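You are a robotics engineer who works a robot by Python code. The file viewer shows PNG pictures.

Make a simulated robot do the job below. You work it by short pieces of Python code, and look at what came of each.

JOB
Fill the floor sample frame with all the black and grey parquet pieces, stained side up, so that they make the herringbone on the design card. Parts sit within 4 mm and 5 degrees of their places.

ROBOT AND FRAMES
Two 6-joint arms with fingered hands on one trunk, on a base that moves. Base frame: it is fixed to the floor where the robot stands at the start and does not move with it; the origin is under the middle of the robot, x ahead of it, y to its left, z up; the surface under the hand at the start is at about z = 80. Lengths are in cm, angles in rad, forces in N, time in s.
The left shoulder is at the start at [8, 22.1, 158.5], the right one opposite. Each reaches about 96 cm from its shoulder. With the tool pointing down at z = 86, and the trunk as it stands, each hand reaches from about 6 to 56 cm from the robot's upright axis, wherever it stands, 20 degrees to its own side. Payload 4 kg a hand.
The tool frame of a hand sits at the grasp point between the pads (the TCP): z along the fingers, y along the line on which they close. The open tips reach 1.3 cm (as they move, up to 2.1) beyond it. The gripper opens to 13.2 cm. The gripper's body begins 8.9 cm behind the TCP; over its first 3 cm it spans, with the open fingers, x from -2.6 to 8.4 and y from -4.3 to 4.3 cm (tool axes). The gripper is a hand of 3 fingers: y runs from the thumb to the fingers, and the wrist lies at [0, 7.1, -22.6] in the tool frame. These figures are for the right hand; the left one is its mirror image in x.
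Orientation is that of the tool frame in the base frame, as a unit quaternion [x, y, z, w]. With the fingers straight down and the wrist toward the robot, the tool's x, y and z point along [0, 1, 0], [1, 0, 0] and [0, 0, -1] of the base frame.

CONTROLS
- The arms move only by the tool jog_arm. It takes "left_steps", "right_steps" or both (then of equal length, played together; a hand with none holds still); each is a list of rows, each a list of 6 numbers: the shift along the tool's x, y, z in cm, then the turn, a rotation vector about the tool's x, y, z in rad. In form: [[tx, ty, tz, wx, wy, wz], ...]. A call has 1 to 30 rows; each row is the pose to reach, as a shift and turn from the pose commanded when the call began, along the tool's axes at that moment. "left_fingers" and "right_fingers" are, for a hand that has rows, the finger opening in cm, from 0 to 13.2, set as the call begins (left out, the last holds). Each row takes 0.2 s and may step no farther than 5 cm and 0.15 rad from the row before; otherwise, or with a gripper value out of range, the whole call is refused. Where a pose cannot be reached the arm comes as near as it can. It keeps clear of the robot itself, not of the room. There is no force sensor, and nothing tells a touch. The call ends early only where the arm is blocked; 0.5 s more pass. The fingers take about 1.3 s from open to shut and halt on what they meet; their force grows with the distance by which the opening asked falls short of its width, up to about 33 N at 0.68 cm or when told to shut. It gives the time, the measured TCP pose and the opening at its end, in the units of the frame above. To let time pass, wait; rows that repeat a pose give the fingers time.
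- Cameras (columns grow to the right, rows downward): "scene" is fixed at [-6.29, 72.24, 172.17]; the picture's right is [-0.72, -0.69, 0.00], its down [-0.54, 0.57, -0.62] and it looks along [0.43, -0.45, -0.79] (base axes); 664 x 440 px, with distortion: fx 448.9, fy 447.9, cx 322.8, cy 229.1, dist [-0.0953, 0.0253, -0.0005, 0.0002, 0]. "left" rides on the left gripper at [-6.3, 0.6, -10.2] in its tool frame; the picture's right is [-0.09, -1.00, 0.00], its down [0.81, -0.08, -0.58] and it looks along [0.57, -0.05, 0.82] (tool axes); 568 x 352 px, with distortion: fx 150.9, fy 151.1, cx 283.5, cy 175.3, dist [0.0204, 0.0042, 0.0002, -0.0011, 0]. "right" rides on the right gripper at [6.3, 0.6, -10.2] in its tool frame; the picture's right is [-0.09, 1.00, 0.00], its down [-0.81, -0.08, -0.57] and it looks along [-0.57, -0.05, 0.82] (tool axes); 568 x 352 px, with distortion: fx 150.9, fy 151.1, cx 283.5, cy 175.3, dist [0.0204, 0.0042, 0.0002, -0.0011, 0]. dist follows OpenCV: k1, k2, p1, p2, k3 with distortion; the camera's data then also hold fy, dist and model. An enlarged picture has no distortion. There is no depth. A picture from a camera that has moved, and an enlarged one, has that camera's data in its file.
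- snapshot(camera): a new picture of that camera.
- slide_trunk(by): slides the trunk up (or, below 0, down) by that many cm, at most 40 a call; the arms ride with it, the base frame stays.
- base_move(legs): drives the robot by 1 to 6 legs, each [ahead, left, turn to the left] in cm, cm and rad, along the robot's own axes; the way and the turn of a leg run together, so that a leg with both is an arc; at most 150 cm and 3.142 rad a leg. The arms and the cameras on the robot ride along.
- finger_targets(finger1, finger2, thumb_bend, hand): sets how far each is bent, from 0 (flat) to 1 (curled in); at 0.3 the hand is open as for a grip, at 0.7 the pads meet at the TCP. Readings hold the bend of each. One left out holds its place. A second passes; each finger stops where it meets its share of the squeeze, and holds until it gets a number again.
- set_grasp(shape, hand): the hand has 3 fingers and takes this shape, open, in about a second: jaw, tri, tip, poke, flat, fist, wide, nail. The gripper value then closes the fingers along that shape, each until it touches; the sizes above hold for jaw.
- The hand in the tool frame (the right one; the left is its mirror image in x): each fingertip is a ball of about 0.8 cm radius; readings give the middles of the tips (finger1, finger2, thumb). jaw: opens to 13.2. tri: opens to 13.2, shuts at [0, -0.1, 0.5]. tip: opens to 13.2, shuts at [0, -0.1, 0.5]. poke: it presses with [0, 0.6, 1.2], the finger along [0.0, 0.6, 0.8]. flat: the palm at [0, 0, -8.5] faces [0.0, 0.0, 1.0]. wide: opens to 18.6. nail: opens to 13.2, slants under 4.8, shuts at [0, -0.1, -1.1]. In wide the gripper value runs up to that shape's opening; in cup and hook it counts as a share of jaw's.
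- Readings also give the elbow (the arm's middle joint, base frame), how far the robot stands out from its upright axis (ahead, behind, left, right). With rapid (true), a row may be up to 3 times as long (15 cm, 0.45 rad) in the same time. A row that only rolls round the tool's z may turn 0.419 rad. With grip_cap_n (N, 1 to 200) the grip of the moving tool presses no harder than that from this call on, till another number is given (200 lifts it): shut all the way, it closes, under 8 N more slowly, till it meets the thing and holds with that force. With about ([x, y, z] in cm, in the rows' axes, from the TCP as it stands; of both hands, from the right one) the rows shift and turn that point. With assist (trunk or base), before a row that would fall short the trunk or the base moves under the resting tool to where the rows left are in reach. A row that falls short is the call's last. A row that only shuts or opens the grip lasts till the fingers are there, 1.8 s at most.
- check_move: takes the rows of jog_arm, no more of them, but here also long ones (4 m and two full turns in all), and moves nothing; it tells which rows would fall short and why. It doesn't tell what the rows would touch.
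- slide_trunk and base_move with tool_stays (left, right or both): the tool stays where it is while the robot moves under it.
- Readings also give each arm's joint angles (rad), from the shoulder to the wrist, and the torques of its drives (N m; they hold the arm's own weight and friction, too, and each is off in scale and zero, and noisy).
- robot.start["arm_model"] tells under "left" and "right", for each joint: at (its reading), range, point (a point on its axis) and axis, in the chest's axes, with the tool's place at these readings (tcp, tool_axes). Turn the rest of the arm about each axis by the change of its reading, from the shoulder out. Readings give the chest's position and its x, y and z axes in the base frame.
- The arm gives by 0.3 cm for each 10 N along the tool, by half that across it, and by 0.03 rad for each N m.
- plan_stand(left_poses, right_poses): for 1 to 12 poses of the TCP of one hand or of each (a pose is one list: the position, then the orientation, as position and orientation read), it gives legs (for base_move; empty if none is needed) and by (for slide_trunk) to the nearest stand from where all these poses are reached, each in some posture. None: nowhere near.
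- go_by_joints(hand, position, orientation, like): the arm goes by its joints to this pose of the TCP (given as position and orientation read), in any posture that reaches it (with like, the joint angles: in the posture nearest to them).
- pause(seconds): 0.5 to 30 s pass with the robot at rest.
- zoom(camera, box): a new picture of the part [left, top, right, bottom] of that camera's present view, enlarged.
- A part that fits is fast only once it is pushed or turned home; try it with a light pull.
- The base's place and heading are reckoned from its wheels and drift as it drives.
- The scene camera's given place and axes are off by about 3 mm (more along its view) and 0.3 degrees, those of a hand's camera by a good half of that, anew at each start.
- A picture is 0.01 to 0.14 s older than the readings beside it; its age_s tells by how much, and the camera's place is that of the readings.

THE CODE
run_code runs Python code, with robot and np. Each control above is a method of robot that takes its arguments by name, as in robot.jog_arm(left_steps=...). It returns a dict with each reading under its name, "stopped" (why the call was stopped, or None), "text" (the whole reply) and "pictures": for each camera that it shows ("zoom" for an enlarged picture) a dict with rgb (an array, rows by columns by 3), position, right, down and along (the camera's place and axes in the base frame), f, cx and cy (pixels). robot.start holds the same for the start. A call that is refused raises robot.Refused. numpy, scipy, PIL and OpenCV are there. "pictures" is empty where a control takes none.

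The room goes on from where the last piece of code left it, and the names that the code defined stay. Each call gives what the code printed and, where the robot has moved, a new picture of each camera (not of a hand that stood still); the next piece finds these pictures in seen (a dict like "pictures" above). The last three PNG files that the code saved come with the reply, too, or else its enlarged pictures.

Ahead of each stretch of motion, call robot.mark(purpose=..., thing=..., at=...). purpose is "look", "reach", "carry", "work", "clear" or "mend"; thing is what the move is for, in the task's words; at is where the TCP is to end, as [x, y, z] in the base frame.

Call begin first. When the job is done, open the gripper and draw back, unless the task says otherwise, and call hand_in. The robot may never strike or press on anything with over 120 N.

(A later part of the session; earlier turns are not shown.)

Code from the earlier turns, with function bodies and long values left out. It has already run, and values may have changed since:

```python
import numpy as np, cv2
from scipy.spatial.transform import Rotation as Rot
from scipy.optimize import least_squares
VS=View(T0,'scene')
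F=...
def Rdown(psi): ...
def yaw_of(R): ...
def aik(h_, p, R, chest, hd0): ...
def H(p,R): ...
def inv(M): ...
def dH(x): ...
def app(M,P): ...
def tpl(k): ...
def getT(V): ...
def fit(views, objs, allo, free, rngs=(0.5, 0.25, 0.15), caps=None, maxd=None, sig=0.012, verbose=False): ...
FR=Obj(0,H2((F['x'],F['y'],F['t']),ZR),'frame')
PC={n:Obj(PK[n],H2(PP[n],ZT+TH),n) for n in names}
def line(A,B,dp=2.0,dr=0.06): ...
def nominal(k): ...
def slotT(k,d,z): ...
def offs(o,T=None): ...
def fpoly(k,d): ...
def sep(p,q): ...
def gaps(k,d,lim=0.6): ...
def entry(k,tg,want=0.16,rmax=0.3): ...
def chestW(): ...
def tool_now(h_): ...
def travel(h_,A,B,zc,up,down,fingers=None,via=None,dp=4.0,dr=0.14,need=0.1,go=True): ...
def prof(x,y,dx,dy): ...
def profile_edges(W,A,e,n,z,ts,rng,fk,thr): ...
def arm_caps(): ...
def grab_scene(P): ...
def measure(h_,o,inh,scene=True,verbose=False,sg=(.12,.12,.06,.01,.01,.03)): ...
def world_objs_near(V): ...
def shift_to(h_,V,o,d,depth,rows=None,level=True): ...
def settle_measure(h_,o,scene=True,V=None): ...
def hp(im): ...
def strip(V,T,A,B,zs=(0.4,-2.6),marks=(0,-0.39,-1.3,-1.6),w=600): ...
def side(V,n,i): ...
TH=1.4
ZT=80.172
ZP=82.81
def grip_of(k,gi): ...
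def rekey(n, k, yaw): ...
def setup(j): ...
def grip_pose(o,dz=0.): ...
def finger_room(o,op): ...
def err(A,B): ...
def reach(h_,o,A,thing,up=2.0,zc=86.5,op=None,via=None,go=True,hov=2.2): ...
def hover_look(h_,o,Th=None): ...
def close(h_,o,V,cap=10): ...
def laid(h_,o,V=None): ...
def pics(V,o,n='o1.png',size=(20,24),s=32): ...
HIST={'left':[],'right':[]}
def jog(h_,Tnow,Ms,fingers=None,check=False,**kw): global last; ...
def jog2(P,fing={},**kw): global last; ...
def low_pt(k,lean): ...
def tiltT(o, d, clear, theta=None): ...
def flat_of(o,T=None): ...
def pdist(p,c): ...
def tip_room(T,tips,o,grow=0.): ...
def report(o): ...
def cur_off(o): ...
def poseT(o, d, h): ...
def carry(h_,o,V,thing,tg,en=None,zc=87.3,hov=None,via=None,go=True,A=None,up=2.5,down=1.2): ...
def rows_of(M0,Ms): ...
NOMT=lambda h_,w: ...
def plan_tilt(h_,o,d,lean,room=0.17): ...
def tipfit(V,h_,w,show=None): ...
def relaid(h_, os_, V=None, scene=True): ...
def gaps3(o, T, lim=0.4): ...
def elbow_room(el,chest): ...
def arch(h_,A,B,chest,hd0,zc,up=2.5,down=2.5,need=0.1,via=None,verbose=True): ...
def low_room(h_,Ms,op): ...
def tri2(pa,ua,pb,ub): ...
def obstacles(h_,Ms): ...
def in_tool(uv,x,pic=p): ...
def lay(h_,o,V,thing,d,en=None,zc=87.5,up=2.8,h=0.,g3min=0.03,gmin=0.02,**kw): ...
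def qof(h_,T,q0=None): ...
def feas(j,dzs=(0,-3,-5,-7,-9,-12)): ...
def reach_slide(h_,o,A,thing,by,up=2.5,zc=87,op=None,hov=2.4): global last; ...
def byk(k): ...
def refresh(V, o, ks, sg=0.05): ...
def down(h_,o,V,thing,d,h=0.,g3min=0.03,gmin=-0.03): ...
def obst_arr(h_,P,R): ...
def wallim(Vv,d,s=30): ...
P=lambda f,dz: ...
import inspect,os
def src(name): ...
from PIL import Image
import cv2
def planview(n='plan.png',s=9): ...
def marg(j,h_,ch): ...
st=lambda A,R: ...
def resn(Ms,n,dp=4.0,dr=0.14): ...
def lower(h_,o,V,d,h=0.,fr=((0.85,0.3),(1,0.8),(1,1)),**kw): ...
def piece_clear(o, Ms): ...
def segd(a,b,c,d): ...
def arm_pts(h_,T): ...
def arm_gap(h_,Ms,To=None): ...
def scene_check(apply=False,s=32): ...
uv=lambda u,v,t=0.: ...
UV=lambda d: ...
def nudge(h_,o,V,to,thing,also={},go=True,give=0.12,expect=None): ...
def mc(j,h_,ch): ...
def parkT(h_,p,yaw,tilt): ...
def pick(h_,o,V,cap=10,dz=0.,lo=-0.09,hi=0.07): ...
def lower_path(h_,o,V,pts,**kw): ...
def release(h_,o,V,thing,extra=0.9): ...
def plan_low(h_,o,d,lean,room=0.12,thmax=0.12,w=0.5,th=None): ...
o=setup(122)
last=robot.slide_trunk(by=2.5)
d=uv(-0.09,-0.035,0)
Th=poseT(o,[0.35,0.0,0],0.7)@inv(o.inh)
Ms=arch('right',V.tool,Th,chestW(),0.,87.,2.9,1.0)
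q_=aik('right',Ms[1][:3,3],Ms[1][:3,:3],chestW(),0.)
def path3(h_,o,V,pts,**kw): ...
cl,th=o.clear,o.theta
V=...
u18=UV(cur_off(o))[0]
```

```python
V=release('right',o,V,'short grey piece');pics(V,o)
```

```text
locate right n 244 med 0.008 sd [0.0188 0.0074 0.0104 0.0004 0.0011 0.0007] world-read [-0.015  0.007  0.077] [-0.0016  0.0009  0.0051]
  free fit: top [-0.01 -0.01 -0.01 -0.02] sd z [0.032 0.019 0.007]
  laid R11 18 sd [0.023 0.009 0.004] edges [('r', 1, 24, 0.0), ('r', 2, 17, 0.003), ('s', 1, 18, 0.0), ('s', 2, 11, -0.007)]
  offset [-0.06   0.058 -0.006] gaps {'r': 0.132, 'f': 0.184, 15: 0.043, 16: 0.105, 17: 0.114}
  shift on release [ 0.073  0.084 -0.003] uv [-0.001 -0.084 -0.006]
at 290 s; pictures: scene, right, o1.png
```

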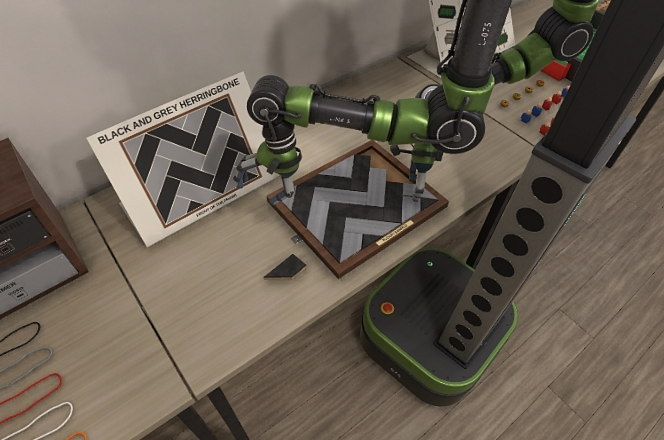

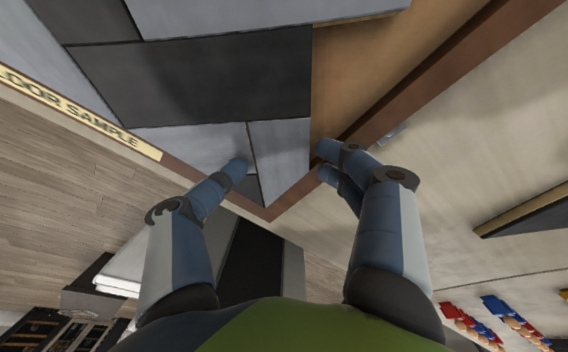

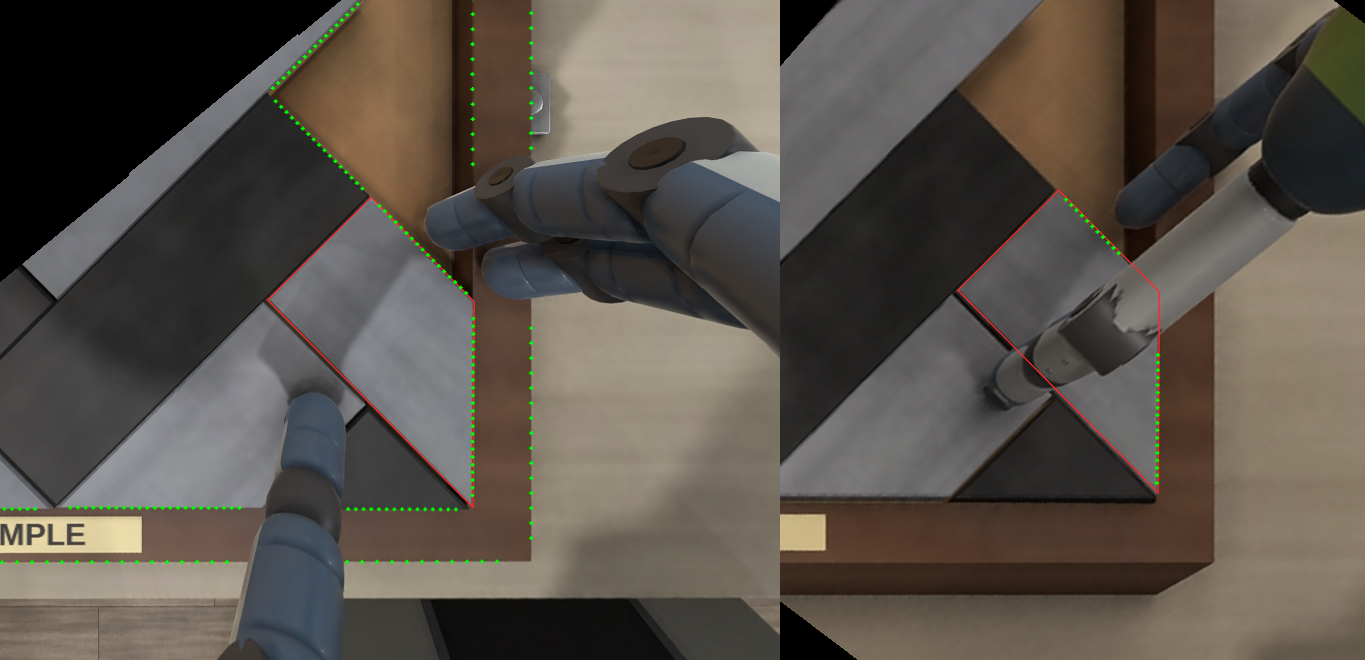

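```python
def to_mid(o,shift):
    ax=np.array([1,-1])/2**.5;a_=o.g[0]@ax;o.g=(o.g[0]-shift*np.sign(a_)*ax,o.g[1],o.g[2]);print(o.name,o.g,'along',a_,'->',o.g[0]@ax)
oR=setup(110);to_mid(oR,0.4);oL=setup(24);to_mid(oL,abs(oL.g[0]@np.array([1,-1])/2**.5)-0.1)
print(finger_room(oR,6.5),finger_room(oL,6.5))
AR=V.tool;ThR=grip_pose(oR,2.2);AL=tool_now('left');ThL=grip_pose(oL,2.2)
MsR=travel('right',AR,ThR,86.8,2.3,0.6,fingers=6.5,go=False)
MsL=travel('left',AL,ThL,84,0.,0.8,fingers=6.5,go=False)
# the left hand's carry with the right hand waiting
Tg_=grip_pose(oL);oL.inh=inv(Tg_)@oL.T;oL.theta=0.001;oL.clear=1.22;oL.lean=np.array([1,1])/2**.5
Th=poseT(oL,[0.35,0.0,0],0.7)@inv(oL.inh);Ms=arch('left',Tg_,Th,chestW(),0.,87.5,2.9,1.0);print(arm_gap('left',Ms[::5],ThR),piece_clear(oL,Ms),obstacles('left',Ms))
```

```text
R9 (array([-0.08983569,  0.46702434]), np.float64(0.7853981633974484), np.float64(4.7198706427656285)) along -0.7937595069253599 -> -0.39375950692535994
L4 (array([0.11788365, 0.259305  ]), np.float64(3.9269908169872414), np.float64(4.719870642765629)) along -0.3937595069253658 -> -0.1000000000000001
1.94 6.5
right turn 50 deg, tilt 0.04, margins 0.87 0.02 0.06, q7 1.63>0.10, elbow z>121 via [ 40. -11.] 0
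lowest 1.7 elbow room 11.2 rows 12 card, wall (21.0, 16.0) other hand 26.0 {}
[]
left turn -24 deg, tilt 0.06, margins 0.09 0.09 0.26, q7 -0.19>-0.79, elbow z>121 via [45. 34.] 0
lowest 1.9 elbow room 11.6 rows 7 card, wall (19.2, 34.5) other hand 25.6 {}
[]
left turn 127 deg, tilt 0.25, margins 0.33 0.12 0.37, q7 -0.76>2.63, elbow z>121 via [51.  3.] 0
[44. 44. 44. 43. 42. 42. 43. 40. 36. 33. 31. 30. 30.] (15.1, np.float64(0.5)) (16.4, 34.6)
at 290 s; pictures: scene
```

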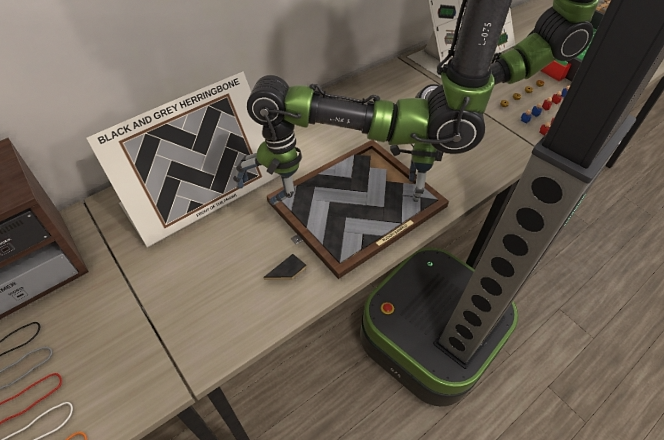

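```python
RL=resn(MsL,12);RR=resn(MsR,12)
for A_0,R_ in ((AL,RL),(AR,RR)):
    s=st(A_0,R_);print(np.linalg.norm(s[:,:3],axis=1).max(),np.linalg.norm(s[:,3:],axis=1).max())
robot.mark(purpose='reach',thing='short black piece',at=grip_pose(oL)[:3,3].tolist())
jog2({'left':(AL,RL),'right':(AR,RR)},{'left':6.5,'right':6.5})
o=oL;V=hover_look('left',o,ThL);pics(V,o);VR=hover_look('right',oR,ThR)
```

```text
1.940509991731352 0.06791781902394416
3.6591030448188455 0.1252337295390169
locate left n 99 med 0.003 sd [0.0395 0.0312 0.0256 0.0023 0.0026 0.0016] world-read [-0.314  0.076  0.087] [-0.0004  0.0013  0.0045]
  hover err [-0.006 -0.039 -0.055 -0.006  0.001 -0.002]
  piece refit [-0.002  0.    -0.001] 94 0.003
locate right n 160 med 0.004 sd [0.0256 0.0324 0.0281 0.0025 0.0016 0.001 ] world-read [0.186 0.104 0.032] [-0.0007 -0.0028  0.0027]
  hover err [-0.053  0.034 -0.06  -0.002  0.001 -0.   ]
  piece refit [ 0.001  0.004 -0.002] 94 0.002
at 293 s; pictures: scene, right, left, o1.png
```

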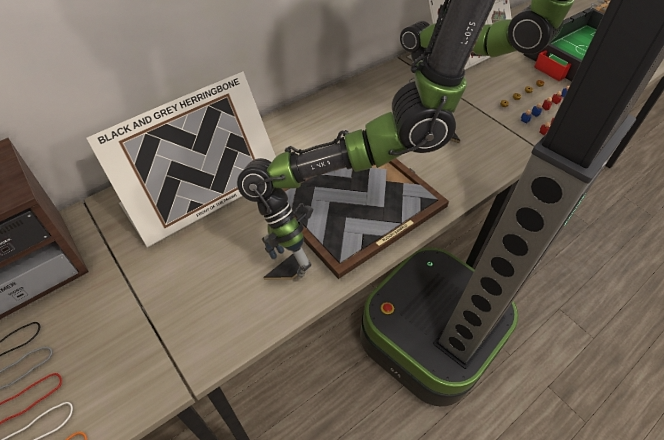

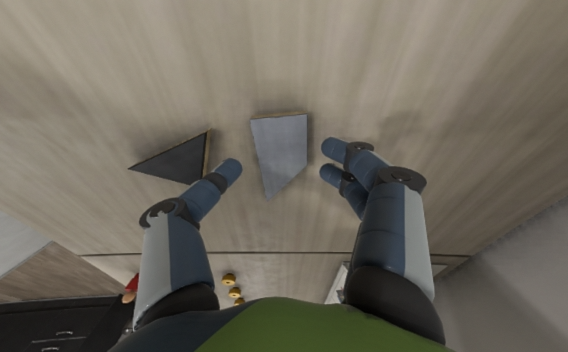

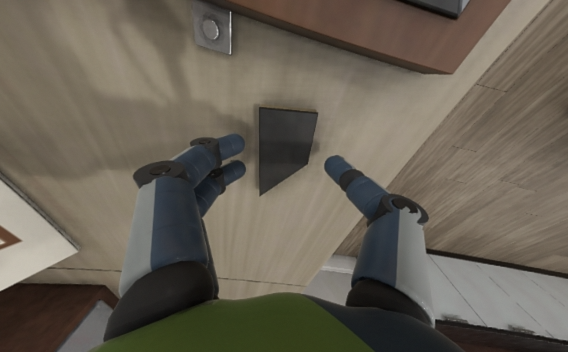

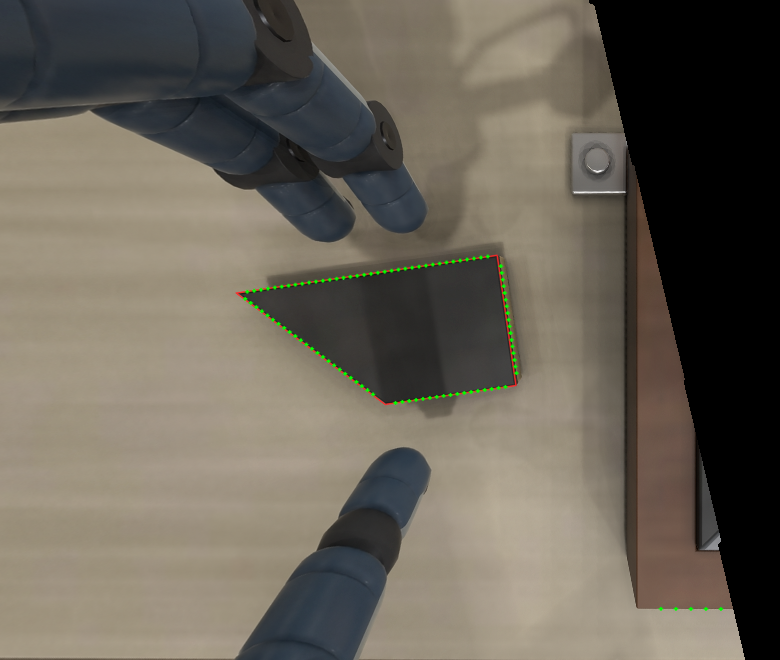

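```python
V=pick('left',o,V,10,dz=0.06);pics(V,o)
if o.held:
    for d in ([0,0.0,0],uv(-0.08,-0.03),uv(-0.11,-0.03),[0.3,0.0,0]): print(np.round(d,2),UV(d),gaps(19,d))
    d=uv(-0.1,-0.02);plan_low('left',o,d,[1,1],room=0.1)
```

```text
locate left n 118 med 0.003 sd [0.0306 0.0254 0.0208 0.0022 0.0025 0.0013] world-read [-0.307 -0.072  0.081] [-0.0006  0.0012  0.0062]
  grip pose err [ 0.143  0.042 -0.021  0.008  0.004 -0.002]
locate left n 22 med 0.002 sd [0.122  0.0338 0.1013 0.003  0.0029 0.0025] world-read [-0.347 -0.065  0.062] [-0.0004  0.0003  0.0061]
  grip 4.44 hand moved [-0.07  -0.004 -0.039  0.    -0.001 -0.   ]
piece L4 n 71 med 0.002 sd [0.0075 0.0108 0.0183 0.0032 0.0038 0.002 ] moved [ 0.085 -0.005  0.005 -0.002  0.001 -0.   ] top z 81.577 tips z [-0.29 -0.2   0.03]
[0. 0. 0.] [0. 0. 0.] {'r': 0.078, 15: 0.047, 14: 0.062, 18: 0.061}
[-0.08 -0.04  0.  ] [-0.08 -0.03  0.  ] {'r': 0.156, 15: -0.033, 14: 0.032, 18: -0.019}
[-0.1  -0.06  0.  ] [-0.11 -0.03  0.  ] {'r': 0.177, 15: -0.063, 14: 0.032, 18: -0.049}
[0.3 0.  0. ] [0.212 0.212 0.   ] {'r': -0.222, 15: 0.26, 14: 0.274, 18: 0.273}
theta 0.061 low edge 0.85 high edge 1.14 (rim 1.07, tops 1.40) tip room [0.1  0.12 0.16] [0.13 0.16 0.08] q [-0.65 -0.46 -0.    1.66  0.31 -0.61  2.65] margin 0.35 3D {'r': 0.154, 15: -0.042, 14: 0.042, 18: -0.028} flat {'r': 0.163, 15: -0.053, 14: 0.042, 18: -0.039}
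at 296 s; pictures: scene, left, o1.png
```

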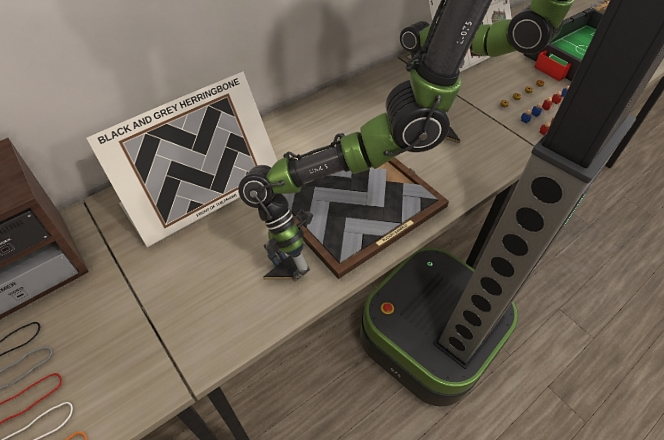

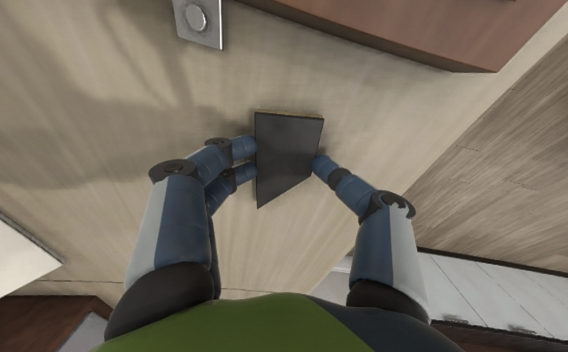

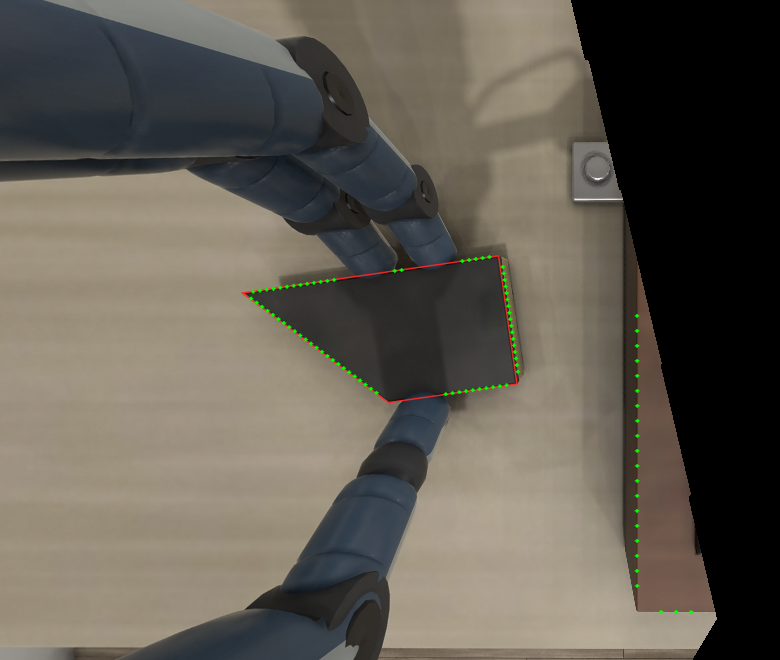

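```python
o.theta=0.001;o.clear=1.22
Th=poseT(o,[0.35,0.0,0],0.75)@inv(o.inh);Ms=arch('left',V.tool,Th,chestW(),0.,88.,3.4,1.0);print(arm_gap('left',Ms[::5]),piece_clear(o,Ms))
V=carry('left',o,V,'short black piece',d,en=[0.35,0.0,0],zc=88.0,up=3.4,hov=0.75,down=1.0);pics(V,o)
```

```text
left turn 127 deg, tilt 0.25, margins 0.33 0.11 0.40, q7 -0.75>2.60, elbow z>121 via [51.  3.] 0
[44. 44. 44. 43. 42. 42. 43. 40. 36. 33. 31. 30. 30.] (15.3, np.float64(1.0))
entry [0.35 0.   0.  ] {'r': -0.272, 15: 0.296, 14: 0.31, 18: 0.308} target {'r': 0.163, 15: -0.053, 14: 0.042, 18: -0.039}
left turn 127 deg, tilt 0.25, margins 0.33 0.11 0.40, q7 -0.75>2.60, elbow z>121 via [51.  3.] 0
lowest 1.6 elbow room 3.4 rows 19 card, wall (16.6, 34.4) other hand 15.4 {}
locate left n 286 med 0.006 sd [0.0156 0.0079 0.0097 0.0004 0.0008 0.0003] world-read [-0.153 -0.01   0.074] [0.0006 0.0004 0.0065]
  piece: hand-only [0.405 0.061 0.003] scene pts 5 edges [('l', 1, 19, -0.001)] slip [-0.126  0.001 -0.021  0.     0.002 -0.002] grip 0.0
  flat offset [0.405 0.069 0.003] corners over floor [2.11 2.07 2.11 2.13] gaps {'r': -0.345, 15: 0.372, 14: 0.293, 18: 0.399}
  tip room [2.38 1.87 2.17]
  hover err [ 0.03  -0.185  0.156 -0.003 -0.006  0.005]
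at 300 s; pictures: scene, left, o1.png
```

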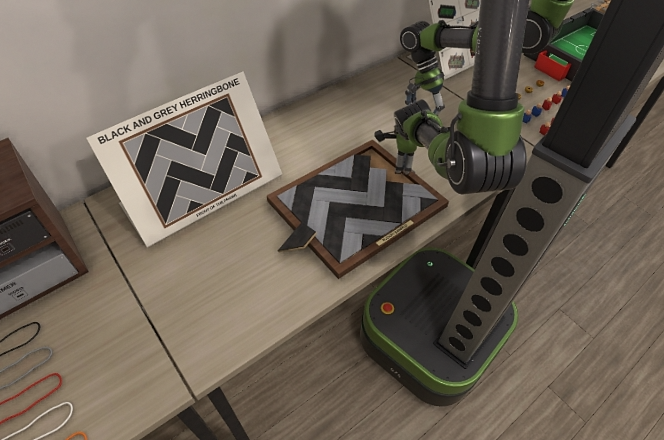

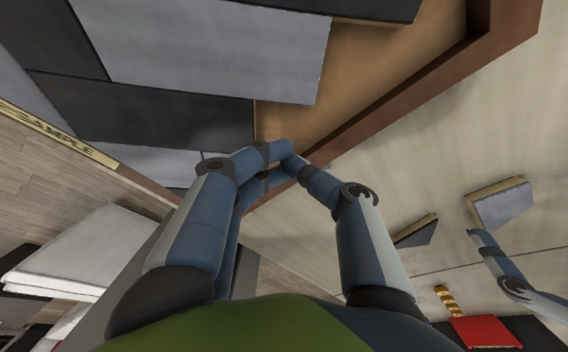

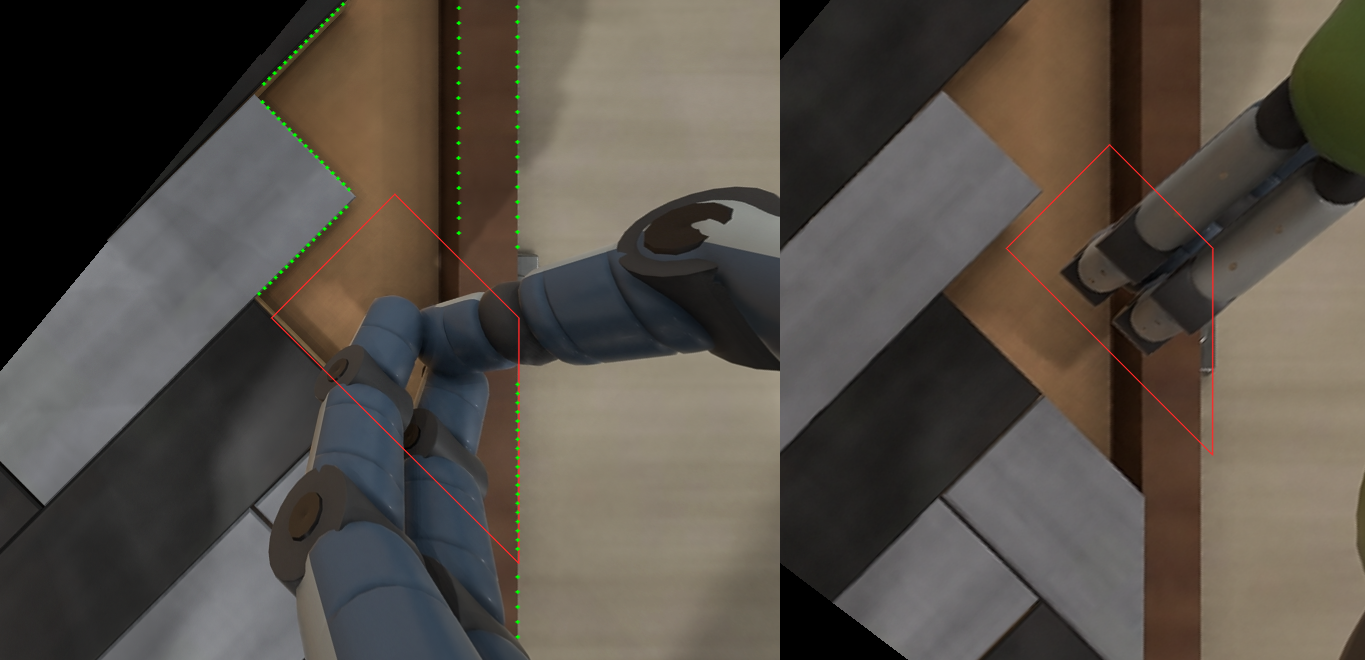

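```python
z=robot.zoom(camera='scene',box=[250,195,360,268]);Image.fromarray(z['pictures']['zoom']['rgb']).resize((1328,880),Image.LANCZOS).save('z1.png')
z=robot.zoom(camera='scene',box=[255,135,460,280]);Image.fromarray(z['pictures']['zoom']['rgb']).resize((1328,880),Image.LANCZOS).save('z2.png')
print(HIST[-1].keys() if isinstance(HIST[-1],dict) else HIST[-1]);print(last['left_fingertips'],last['left_grip_width'])
```

```text
Traceback (most recent call last):
  File "code176", line 3, in <module>
    print(HIST[-1].keys() if isinstance(HIST[-1],dict) else HIST[-1]);print(last['left_fingertips'],last['left_grip_width'])
                                        ~~~~^^^^
KeyError: -1
at 300 s; pictures: z1.png, z2.png
```

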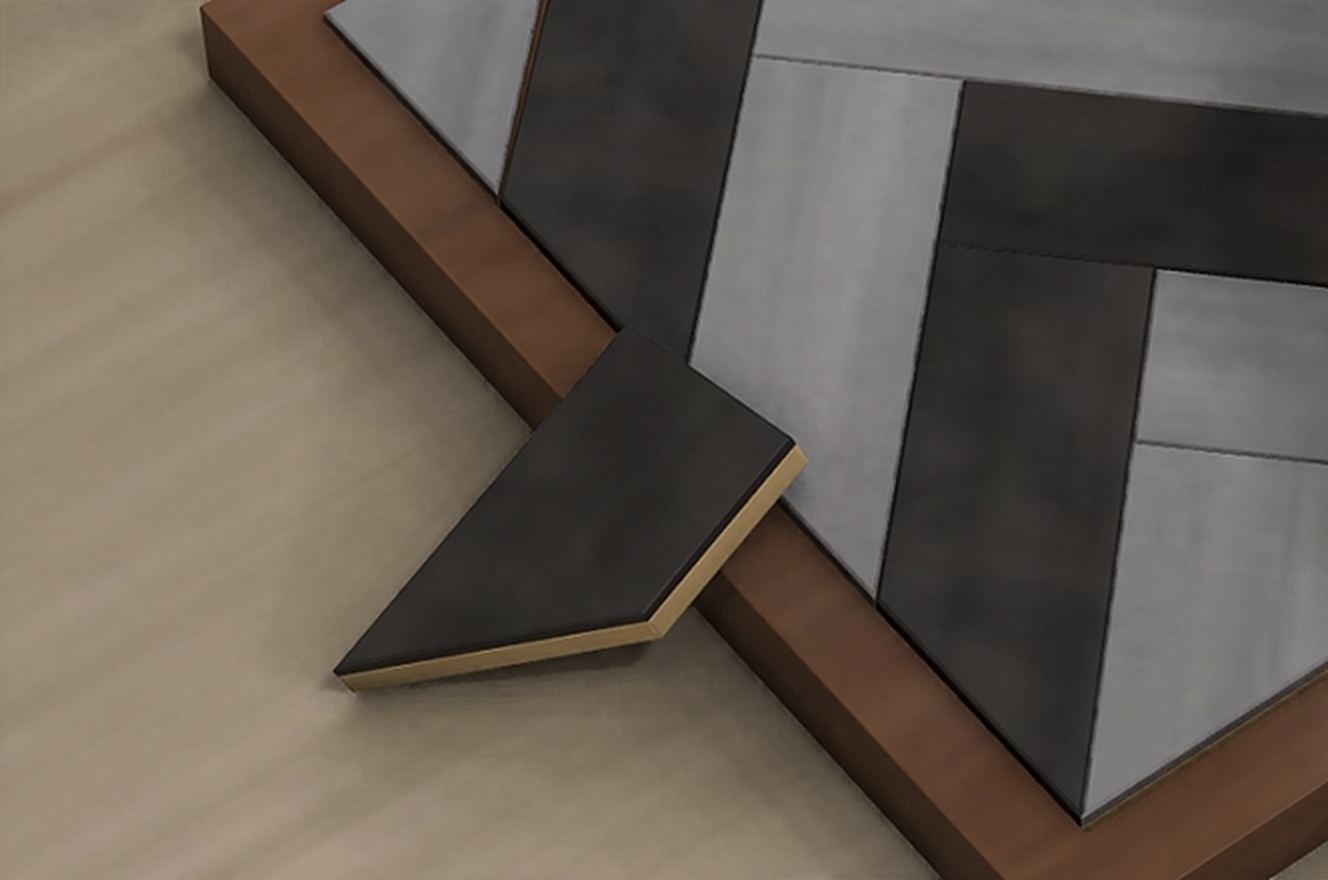

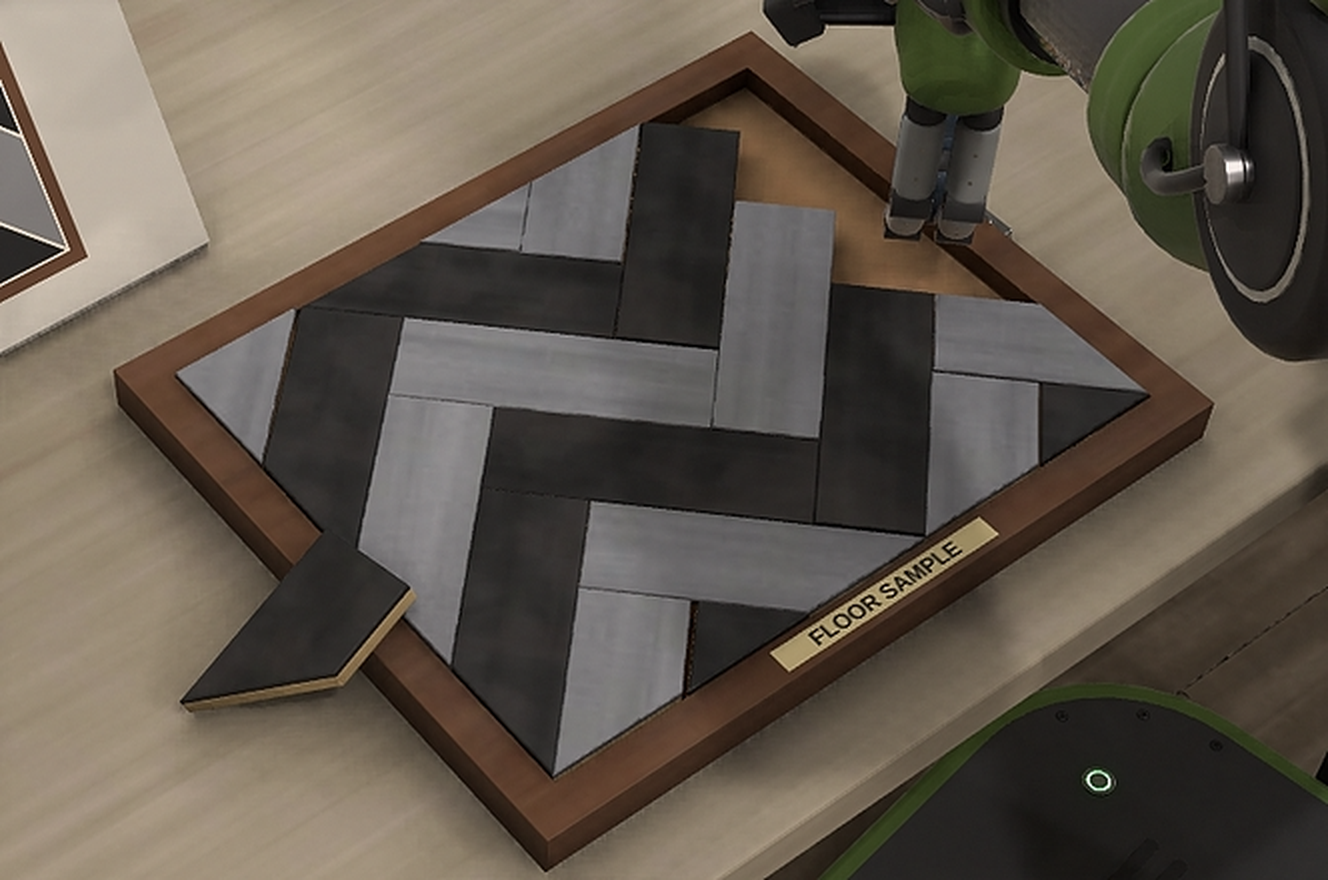

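```python
print(last['t'],last['left_fingertips'],last['left_grip_width'],last['left_position'],last['right_position'],last['right_grip_width'])
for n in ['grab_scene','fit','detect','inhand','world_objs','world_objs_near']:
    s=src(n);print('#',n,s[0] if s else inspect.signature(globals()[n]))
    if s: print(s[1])
print([a for a in dir(VS) if not a.startswith('__')]);print([a for a in dir(oL) if not a.startswith('__')])
print(type(HIST),{k:len(v) for k,v in HIST.items()})
```

```text
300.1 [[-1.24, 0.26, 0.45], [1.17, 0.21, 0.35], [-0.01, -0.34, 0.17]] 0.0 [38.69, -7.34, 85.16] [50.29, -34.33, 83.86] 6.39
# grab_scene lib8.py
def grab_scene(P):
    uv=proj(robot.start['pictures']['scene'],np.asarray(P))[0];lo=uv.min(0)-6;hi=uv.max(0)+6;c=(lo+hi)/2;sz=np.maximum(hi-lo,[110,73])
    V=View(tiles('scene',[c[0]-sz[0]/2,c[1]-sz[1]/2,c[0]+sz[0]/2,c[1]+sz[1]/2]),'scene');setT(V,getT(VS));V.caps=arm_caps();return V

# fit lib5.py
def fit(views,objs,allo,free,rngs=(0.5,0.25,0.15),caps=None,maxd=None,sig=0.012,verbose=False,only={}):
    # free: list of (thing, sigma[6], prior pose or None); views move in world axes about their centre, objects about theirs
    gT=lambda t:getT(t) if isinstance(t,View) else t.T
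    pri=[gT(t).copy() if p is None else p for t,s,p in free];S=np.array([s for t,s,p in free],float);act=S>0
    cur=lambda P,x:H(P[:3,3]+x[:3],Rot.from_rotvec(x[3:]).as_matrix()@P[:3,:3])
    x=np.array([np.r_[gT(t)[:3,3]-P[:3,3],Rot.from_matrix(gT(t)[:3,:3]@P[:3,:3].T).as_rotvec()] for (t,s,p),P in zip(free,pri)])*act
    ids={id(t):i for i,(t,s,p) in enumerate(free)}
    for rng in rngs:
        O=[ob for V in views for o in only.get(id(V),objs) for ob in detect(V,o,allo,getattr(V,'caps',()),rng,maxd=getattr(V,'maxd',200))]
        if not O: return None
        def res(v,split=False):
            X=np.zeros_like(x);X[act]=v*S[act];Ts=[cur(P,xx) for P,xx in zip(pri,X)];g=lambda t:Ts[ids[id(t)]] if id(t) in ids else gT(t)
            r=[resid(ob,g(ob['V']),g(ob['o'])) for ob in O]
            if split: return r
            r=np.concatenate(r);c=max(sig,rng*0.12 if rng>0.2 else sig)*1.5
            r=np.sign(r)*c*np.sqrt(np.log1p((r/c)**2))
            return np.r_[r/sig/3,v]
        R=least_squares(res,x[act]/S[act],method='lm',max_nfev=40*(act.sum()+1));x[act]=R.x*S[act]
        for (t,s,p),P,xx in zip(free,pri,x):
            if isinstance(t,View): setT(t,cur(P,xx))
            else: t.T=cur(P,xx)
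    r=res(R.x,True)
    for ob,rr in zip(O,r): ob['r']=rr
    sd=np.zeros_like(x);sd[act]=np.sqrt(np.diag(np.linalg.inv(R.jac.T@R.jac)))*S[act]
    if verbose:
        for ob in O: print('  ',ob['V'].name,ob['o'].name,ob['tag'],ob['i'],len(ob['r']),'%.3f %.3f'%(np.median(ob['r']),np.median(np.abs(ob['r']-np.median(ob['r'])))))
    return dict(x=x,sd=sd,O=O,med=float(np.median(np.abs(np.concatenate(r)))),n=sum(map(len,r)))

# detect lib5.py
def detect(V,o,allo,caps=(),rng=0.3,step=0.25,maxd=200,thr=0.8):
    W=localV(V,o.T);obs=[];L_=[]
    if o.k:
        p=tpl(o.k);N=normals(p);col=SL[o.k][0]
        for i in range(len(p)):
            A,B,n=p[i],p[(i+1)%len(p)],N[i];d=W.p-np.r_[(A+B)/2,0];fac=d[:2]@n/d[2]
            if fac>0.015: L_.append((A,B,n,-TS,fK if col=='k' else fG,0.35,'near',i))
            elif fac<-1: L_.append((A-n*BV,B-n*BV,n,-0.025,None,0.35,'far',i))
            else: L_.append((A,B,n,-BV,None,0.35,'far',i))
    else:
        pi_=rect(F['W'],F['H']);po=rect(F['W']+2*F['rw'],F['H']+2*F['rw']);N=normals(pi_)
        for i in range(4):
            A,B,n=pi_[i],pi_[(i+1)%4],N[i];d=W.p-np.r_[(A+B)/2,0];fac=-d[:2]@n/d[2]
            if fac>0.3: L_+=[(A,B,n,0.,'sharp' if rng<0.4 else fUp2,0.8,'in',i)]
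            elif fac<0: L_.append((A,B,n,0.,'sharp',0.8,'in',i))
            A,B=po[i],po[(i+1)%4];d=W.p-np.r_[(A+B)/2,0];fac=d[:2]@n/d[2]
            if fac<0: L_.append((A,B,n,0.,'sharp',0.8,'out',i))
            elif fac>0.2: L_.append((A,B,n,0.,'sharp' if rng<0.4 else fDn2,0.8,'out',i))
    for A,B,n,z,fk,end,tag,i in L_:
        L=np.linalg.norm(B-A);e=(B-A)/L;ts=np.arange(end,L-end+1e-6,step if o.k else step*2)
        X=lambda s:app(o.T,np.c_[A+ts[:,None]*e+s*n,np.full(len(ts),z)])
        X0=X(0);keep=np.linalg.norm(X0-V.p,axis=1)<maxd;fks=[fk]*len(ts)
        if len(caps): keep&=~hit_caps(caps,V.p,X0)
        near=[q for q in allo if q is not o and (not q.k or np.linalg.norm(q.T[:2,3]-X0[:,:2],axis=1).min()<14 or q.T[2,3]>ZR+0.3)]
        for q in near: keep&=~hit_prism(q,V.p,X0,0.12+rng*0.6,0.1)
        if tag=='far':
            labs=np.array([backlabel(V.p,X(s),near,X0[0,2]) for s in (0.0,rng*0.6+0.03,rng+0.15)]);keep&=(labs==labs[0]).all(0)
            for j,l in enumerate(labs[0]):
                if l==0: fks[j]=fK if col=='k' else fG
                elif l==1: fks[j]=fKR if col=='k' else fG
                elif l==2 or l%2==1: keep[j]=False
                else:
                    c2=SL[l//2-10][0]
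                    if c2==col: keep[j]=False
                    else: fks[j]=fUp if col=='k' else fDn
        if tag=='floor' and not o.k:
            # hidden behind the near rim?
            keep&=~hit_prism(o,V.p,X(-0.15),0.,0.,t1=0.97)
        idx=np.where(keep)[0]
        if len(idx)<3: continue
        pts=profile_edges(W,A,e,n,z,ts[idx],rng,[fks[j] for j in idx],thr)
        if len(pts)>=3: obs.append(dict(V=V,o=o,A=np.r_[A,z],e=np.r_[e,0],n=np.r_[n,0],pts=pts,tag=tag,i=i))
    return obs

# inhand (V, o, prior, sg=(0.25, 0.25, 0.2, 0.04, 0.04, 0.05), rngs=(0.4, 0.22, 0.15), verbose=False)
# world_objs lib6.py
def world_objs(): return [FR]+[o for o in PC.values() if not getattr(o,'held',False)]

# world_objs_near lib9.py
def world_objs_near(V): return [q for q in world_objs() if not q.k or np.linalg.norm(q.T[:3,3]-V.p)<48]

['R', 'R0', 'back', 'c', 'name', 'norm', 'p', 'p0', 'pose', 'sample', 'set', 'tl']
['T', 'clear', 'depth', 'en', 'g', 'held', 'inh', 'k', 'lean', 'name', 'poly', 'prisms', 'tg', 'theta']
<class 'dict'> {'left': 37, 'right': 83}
at 300 s; pictures: none, as the robot has not moved
```

```python
z=robot.zoom(camera='scene',box=[250,195,360,268]);pz=z['pictures']['zoom'];hh_,ww_=pz['rgb'].shape[:2];print(hh_,ww_,pz['f'],pz['cx'],pz['cy'])
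s0=robot.start['pictures']['scene'];Rn=np.array([s0['right'],s0['down'],s0['along']]).T;TS_=getT(VS);print(np.abs(TS_[:3,:3]-Rn).max(),np.abs(TS_[:3,:3]-Rn.T).max())
Rc=TS_[:3,:3]@Rn.T;Rz=Rc@np.array([pz['right'],pz['down'],pz['along']]).T;pc=TS_[:3,3]
def projz(X):
    Y=(X-pc)@Rz;return np.c_[Y[:,0]/Y[:,2]*pz['f']+pz['cx'],Y[:,1]/Y[:,2]*pz['f']+pz['cy']]
p=tpl(19);print(p.round(2))
sc=1328/ww_
obs=np.array([[335,672],[645,620],[793,437],[628,325]],float);obs=(obs+0.5)/sc-0.5
ang=np.array([np.arccos(np.dot(p[i-1]-p[i],p[(i+1)%4]-p[i])/np.linalg.norm(p[i-1]-p[i])/np.linalg.norm(p[(i+1)%4]-p[i])) for i in range(4)]);it=int(ang.argmin());io=int(ang.argmax());sg_=1 if (it+1)%4==io else -1
order=[(it+sg_*i)%4 for i in range(4)];print(order,np.degrees(ang).round())
T0=H([42.5,29,83.3],Rot.from_rotvec([0,0,2.34]).as_matrix())
def Tof(x): return H(T0[:3,3]+x[:3],Rot.from_rotvec(x[3:]).as_matrix()@T0[:3,:3])
def rimgap(T):
    e=app(inv(T)@FR.T,np.array([[-F['W']/2-F['rw'],y,0] for y in (-1.5,1.5)]));return e[:,2]+TH
def res(x):
    T=Tof(x);r=(projz(app(T,np.c_[p[order],np.zeros(4)]))-obs).ravel()/1.5
    return np.r_[r,(app(T,np.r_[p[it],-TH])[2]-ZT)/0.1,rimgap(T)/0.1]
R_=least_squares(res,np.zeros(6));TL=Tof(R_.x);print(R_.fun.round(1),TL.round(3))
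o=oL;o.held=True;o.T=TL.copy();o.theta=0
Sv=grab_scene(o.poly());allo=[FR]+list(PC.values())
f=fit([Sv],[o],allo,[(o,(.15,.15,.1,.02,.02,.03),TL.copy())],rngs=(0.25,0.15),verbose=True);print(f['x'].round(3),f['sd'].round(3))
print('bottom corners z',(o.poly(-TH)[:,2]-ZT).round(2),'rim gap',rimgap(o.T).round(2),'tilt',np.degrees(np.arccos(o.T[2,2])).round(1),'normal',o.T[:3,2].round(3))
print(app(inv(FR.T),o.poly()).round(2),app(inv(FR.T),o.poly(-TH)).round(2),-F['W']/2-F['rw'])
im=cv2.resize(pz['rgb'],(1328,880),interpolation=cv2.INTER_CUBIC)
for zz in (0,-TH): cv2.polylines(im,[np.round((projz(o.poly(zz))+0.5)*sc-0.5).astype(np.int32)],True,(255,0,0) if zz==0 else (0,255,0),1)
Image.fromarray(im).save('z1.png')
```

```text
441 664 2694.6 439.2 205.5
0.007079560549446751 0.4215675294069318
[[-4.09  1.13]
 [ 2.6  -5.56]
 [ 2.6   1.11]
 [-0.75  4.47]]
[1, 2, 3, 0] [ 90.  45. 135.  90.]
[-0.2  0.2  0.3 -1.2  0.1  0.8 -0.1  0.1 -0.4 -0.1 -0.3] [[-0.732 -0.68   0.042 43.291]
 [ 0.654 -0.685  0.321 27.969]
 [-0.189  0.263  0.946 83.408]
 [ 0.     0.     0.     1.   ]]
   scene L4 far 0 33 0.001 0.003
   scene L4 near 1 24 0.004 0.002
   scene L4 near 2 17 -0.003 0.001
   scene L4 far 3 11 0.006 0.004
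[[ 0.064  0.014  0.042 -0.012  0.003 -0.007]] [[0.046 0.043 0.083 0.013 0.006 0.007]]
bottom corners z [ 3.07 -0.07  1.76  3.33] rim gap [-0.07 -0.09] tilt 19.6 normal [0.048 0.332 0.942]
[[-17.57   1.09   2.08]
 [-26.33  -0.61  -1.06]
 [-21.15  -4.41   0.77]
 [-16.76  -3.55   2.34]] [[-17.1    1.1    0.76]
 [-25.86  -0.6   -2.38]
 [-20.68  -4.4   -0.55]
 [-16.29  -3.55   1.02]] -18.973400258016508
at 300 s; pictures: z1.png
```

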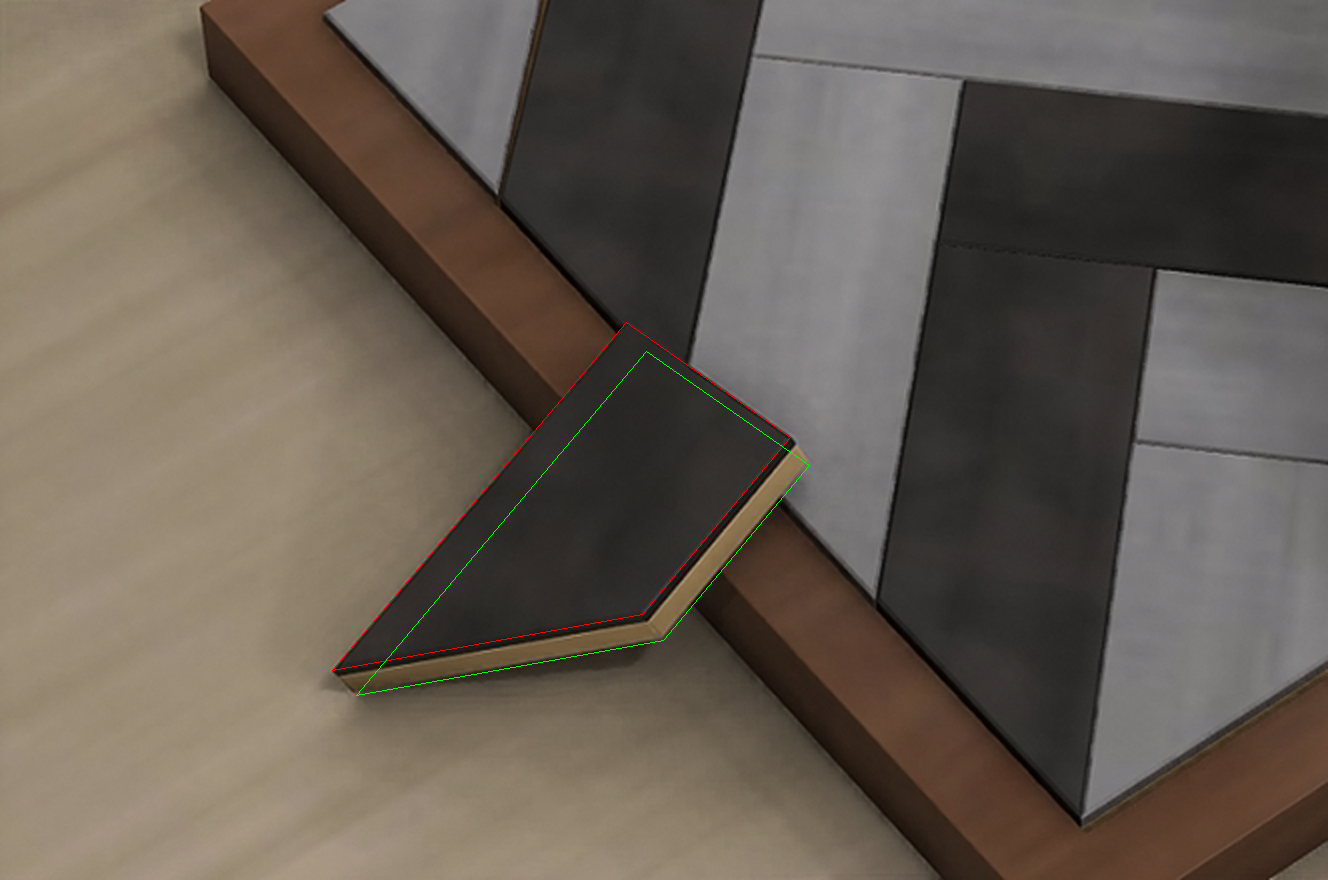

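```python
def rimfix(T):
    # lift along the line of sight till the piece rests on table and rim
    d=(pc-T[:3,3]);d/=d[2];T=T.copy();T[:3,3]+=d*0.075;return T
o.T=rimfix(o.T);print((o.poly(-TH)[:,2]-ZT).round(2),rimgap(o.T).round(2))
print('tips L',np.round(NOMT('left',4.42),2),'R',np.round(NOMT('right',4.42),2),np.round(NOMT('left',6.5),2))
def grip3(h_,o,depth=0.24,back=0.):
    # grip pose in the piece's own axes, all three tip centres depth below its top
    tips=np.array(NOMT(h_,o.g[2]-0.3));fm=tips[:2].mean(0);dl=np.arctan2(fm[2]-tips[2,2],fm[1]-tips[2,1])
    L=H(np.r_[o.g[0],0],Rdown(o.g[1])@Rot.from_rotvec([-dl,0,0]).as_matrix());zz=app(L,tips)[:,2];L[2,3]=-depth-zz.mean()+back
    return o.T@L
o.g=(np.array(grip_of(19,1)[0]),o.g[1],o.g[2]);to_mid(o,0.15)
Tg_=grip3('left',o);print(app(inv(o.T)@Tg_,np.array(NOMT('left',4.42))).round(2))
print('yaw',np.degrees(yaw_of(Tg_)).round(),aik('left',Tg_[:3,3],Tg_[:3,:3],chestW(),0.))
print('tip room open',tip_room(Tg_,NOMT('left',6.5),o),'shut',tip_room(Tg_,NOMT('left',4.42),o))
Th=grip3('left',o,back=2.4);AL=V.tool
Ms=travel('left',AL,Th,88.5,1.0,0.6,fingers=6.5,go=False);print(arm_gap('left',Ms[::5]))
X=np.array([app(inv(o.T)@M,np.array(NOMT('left',6.5))) for M in Ms[-14:]]);print(X[:,:,2].min(1).round(1))
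```

```text
[3.14 0.01 1.83 3.4 ] [-0.15 -0.17]
tips L [[-1.2   3.01  0.48]
 [ 1.2   3.01  0.48]
 [ 0.   -3.11  0.36]] R [[ 1.2   3.01  0.48]
 [-1.2   3.01  0.48]
 [ 0.   -3.11  0.36]] [[-1.2   4.05  0.48]
 [ 1.2   4.05  0.48]
 [ 0.   -4.15  0.36]]
L4 (array([0.01623032, 0.36095832]), np.float64(3.9269908169872414), np.float64(4.719870642765629)) along -0.3937595069253658 -> -0.24375950692536585
[[-2.97 -0.93 -0.24]
 [-1.27 -2.62 -0.24]
 [ 2.21  2.55 -0.24]]
yaw 1.0 (array([ 0.75056526,  0.15798642,  0.        ,  1.00540424, -0.27196406, -1.91339876, -0.838028  ]), np.float64(0.09373123889910295), array([ 28.84490805,  15.05265569, 122.03562503]))
tip room open [0.57 0.51 0.33] shut [0.49 0.55 0.39]
left turn -125 deg, tilt 0.32, margins 0.38 -0.02 0.02, q7 2.62>-0.87, elbow z>121 via [64. 17.] 0
lowest 1.4 elbow room 3.4 rows 19 card, wall (11.6, 32.1) other hand 15.4 {}
[]
[29. 30. 31. 34. 38. 43. 43. 43. 44. 44. 44. 44. 44.]
[2.1 2.3 2.4 2.5 2.6 2.7 2.8 2.8 2.9 2.9 2.9 2.8 2.7 2.1]
at 300 s; pictures: scene
```

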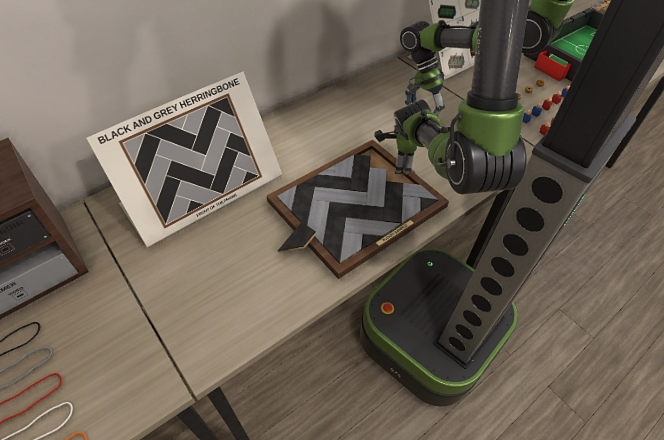

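```python
o.T=TL.copy();print((o.poly(-TH)[:,2]-ZT).round(2),rimgap(o.T).round(2))
Tg_=grip3('left',o);print(aik('left',Tg_[:3,3],Tg_[:3,:3],chestW(),0.)[1])
for s_ in (0.12,-0.12):
    Th=grip3('left',o,back=2.2)@dH(np.r_[0,0,0,0,s_,0]);print(s_,aik('left',Th[:3,3],Th[:3,:3],chestW(),0.)[1],Th[:3,2].round(2))
Th=max([grip3('left',o,back=2.2)@dH(np.r_[0,0,0,0,s_,0]) for s_ in (0.1,-0.1)],key=lambda T:aik('left',T[:3,3],T[:3,:3],chestW(),0.)[1])
Ms=travel('left',AL,Th,88.5,1.0,0.5,fingers=6.5,go=False);print(arm_gap('left',Ms[::5]))
print(np.array([M[:3,3] for M in Ms[::6]]).round(0))
X=np.array([app(inv(o.T)@M,np.array(NOMT('left',6.5))) for M in Ms[-24:]]);print(X[:,:,2].min(1).round(1))
```

```text
[ 2.98 -0.04  1.71  3.23] [-0.01 -0.03]
0.09838088707889514
0.12 0.04801059686261966 [-0.03 -0.21 -0.98]
-0.12 0.024710133955173852 [-0.02 -0.43 -0.9 ]
left turn -125 deg, tilt 0.34, margins 0.38 0.01 0.04, q7 2.62>-0.78, elbow z>121 via [56. -0.] 0
lowest 1.6 elbow room 3.1 rows 19 card, wall (13.8, 33.3) other hand 15.0 {}
[]
[29. 29. 30. 31. 33. 36. 40. 43. 42. 42. 44. 44. 44.]
[[39. -7. 85.]
 [39. -7. 87.]
 [41. -6. 88.]
 [44. -4. 88.]
 [47. -0. 88.]
 [48.  4. 88.]
 [48. 10. 88.]
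 [47. 16. 88.]
 [46. 22. 88.]
 [44. 26. 87.]
 [43. 28. 86.]]
[-2.3 -2.  -1.7 -1.4 -1.1 -0.7 -0.4 -0.1  0.3  0.6  0.9  1.2  1.5  1.7  1.9  2.1  2.3  2.4  2.5  2.6  2.6  2.5  2.3  1.9]
at 300 s; pictures: scene
```

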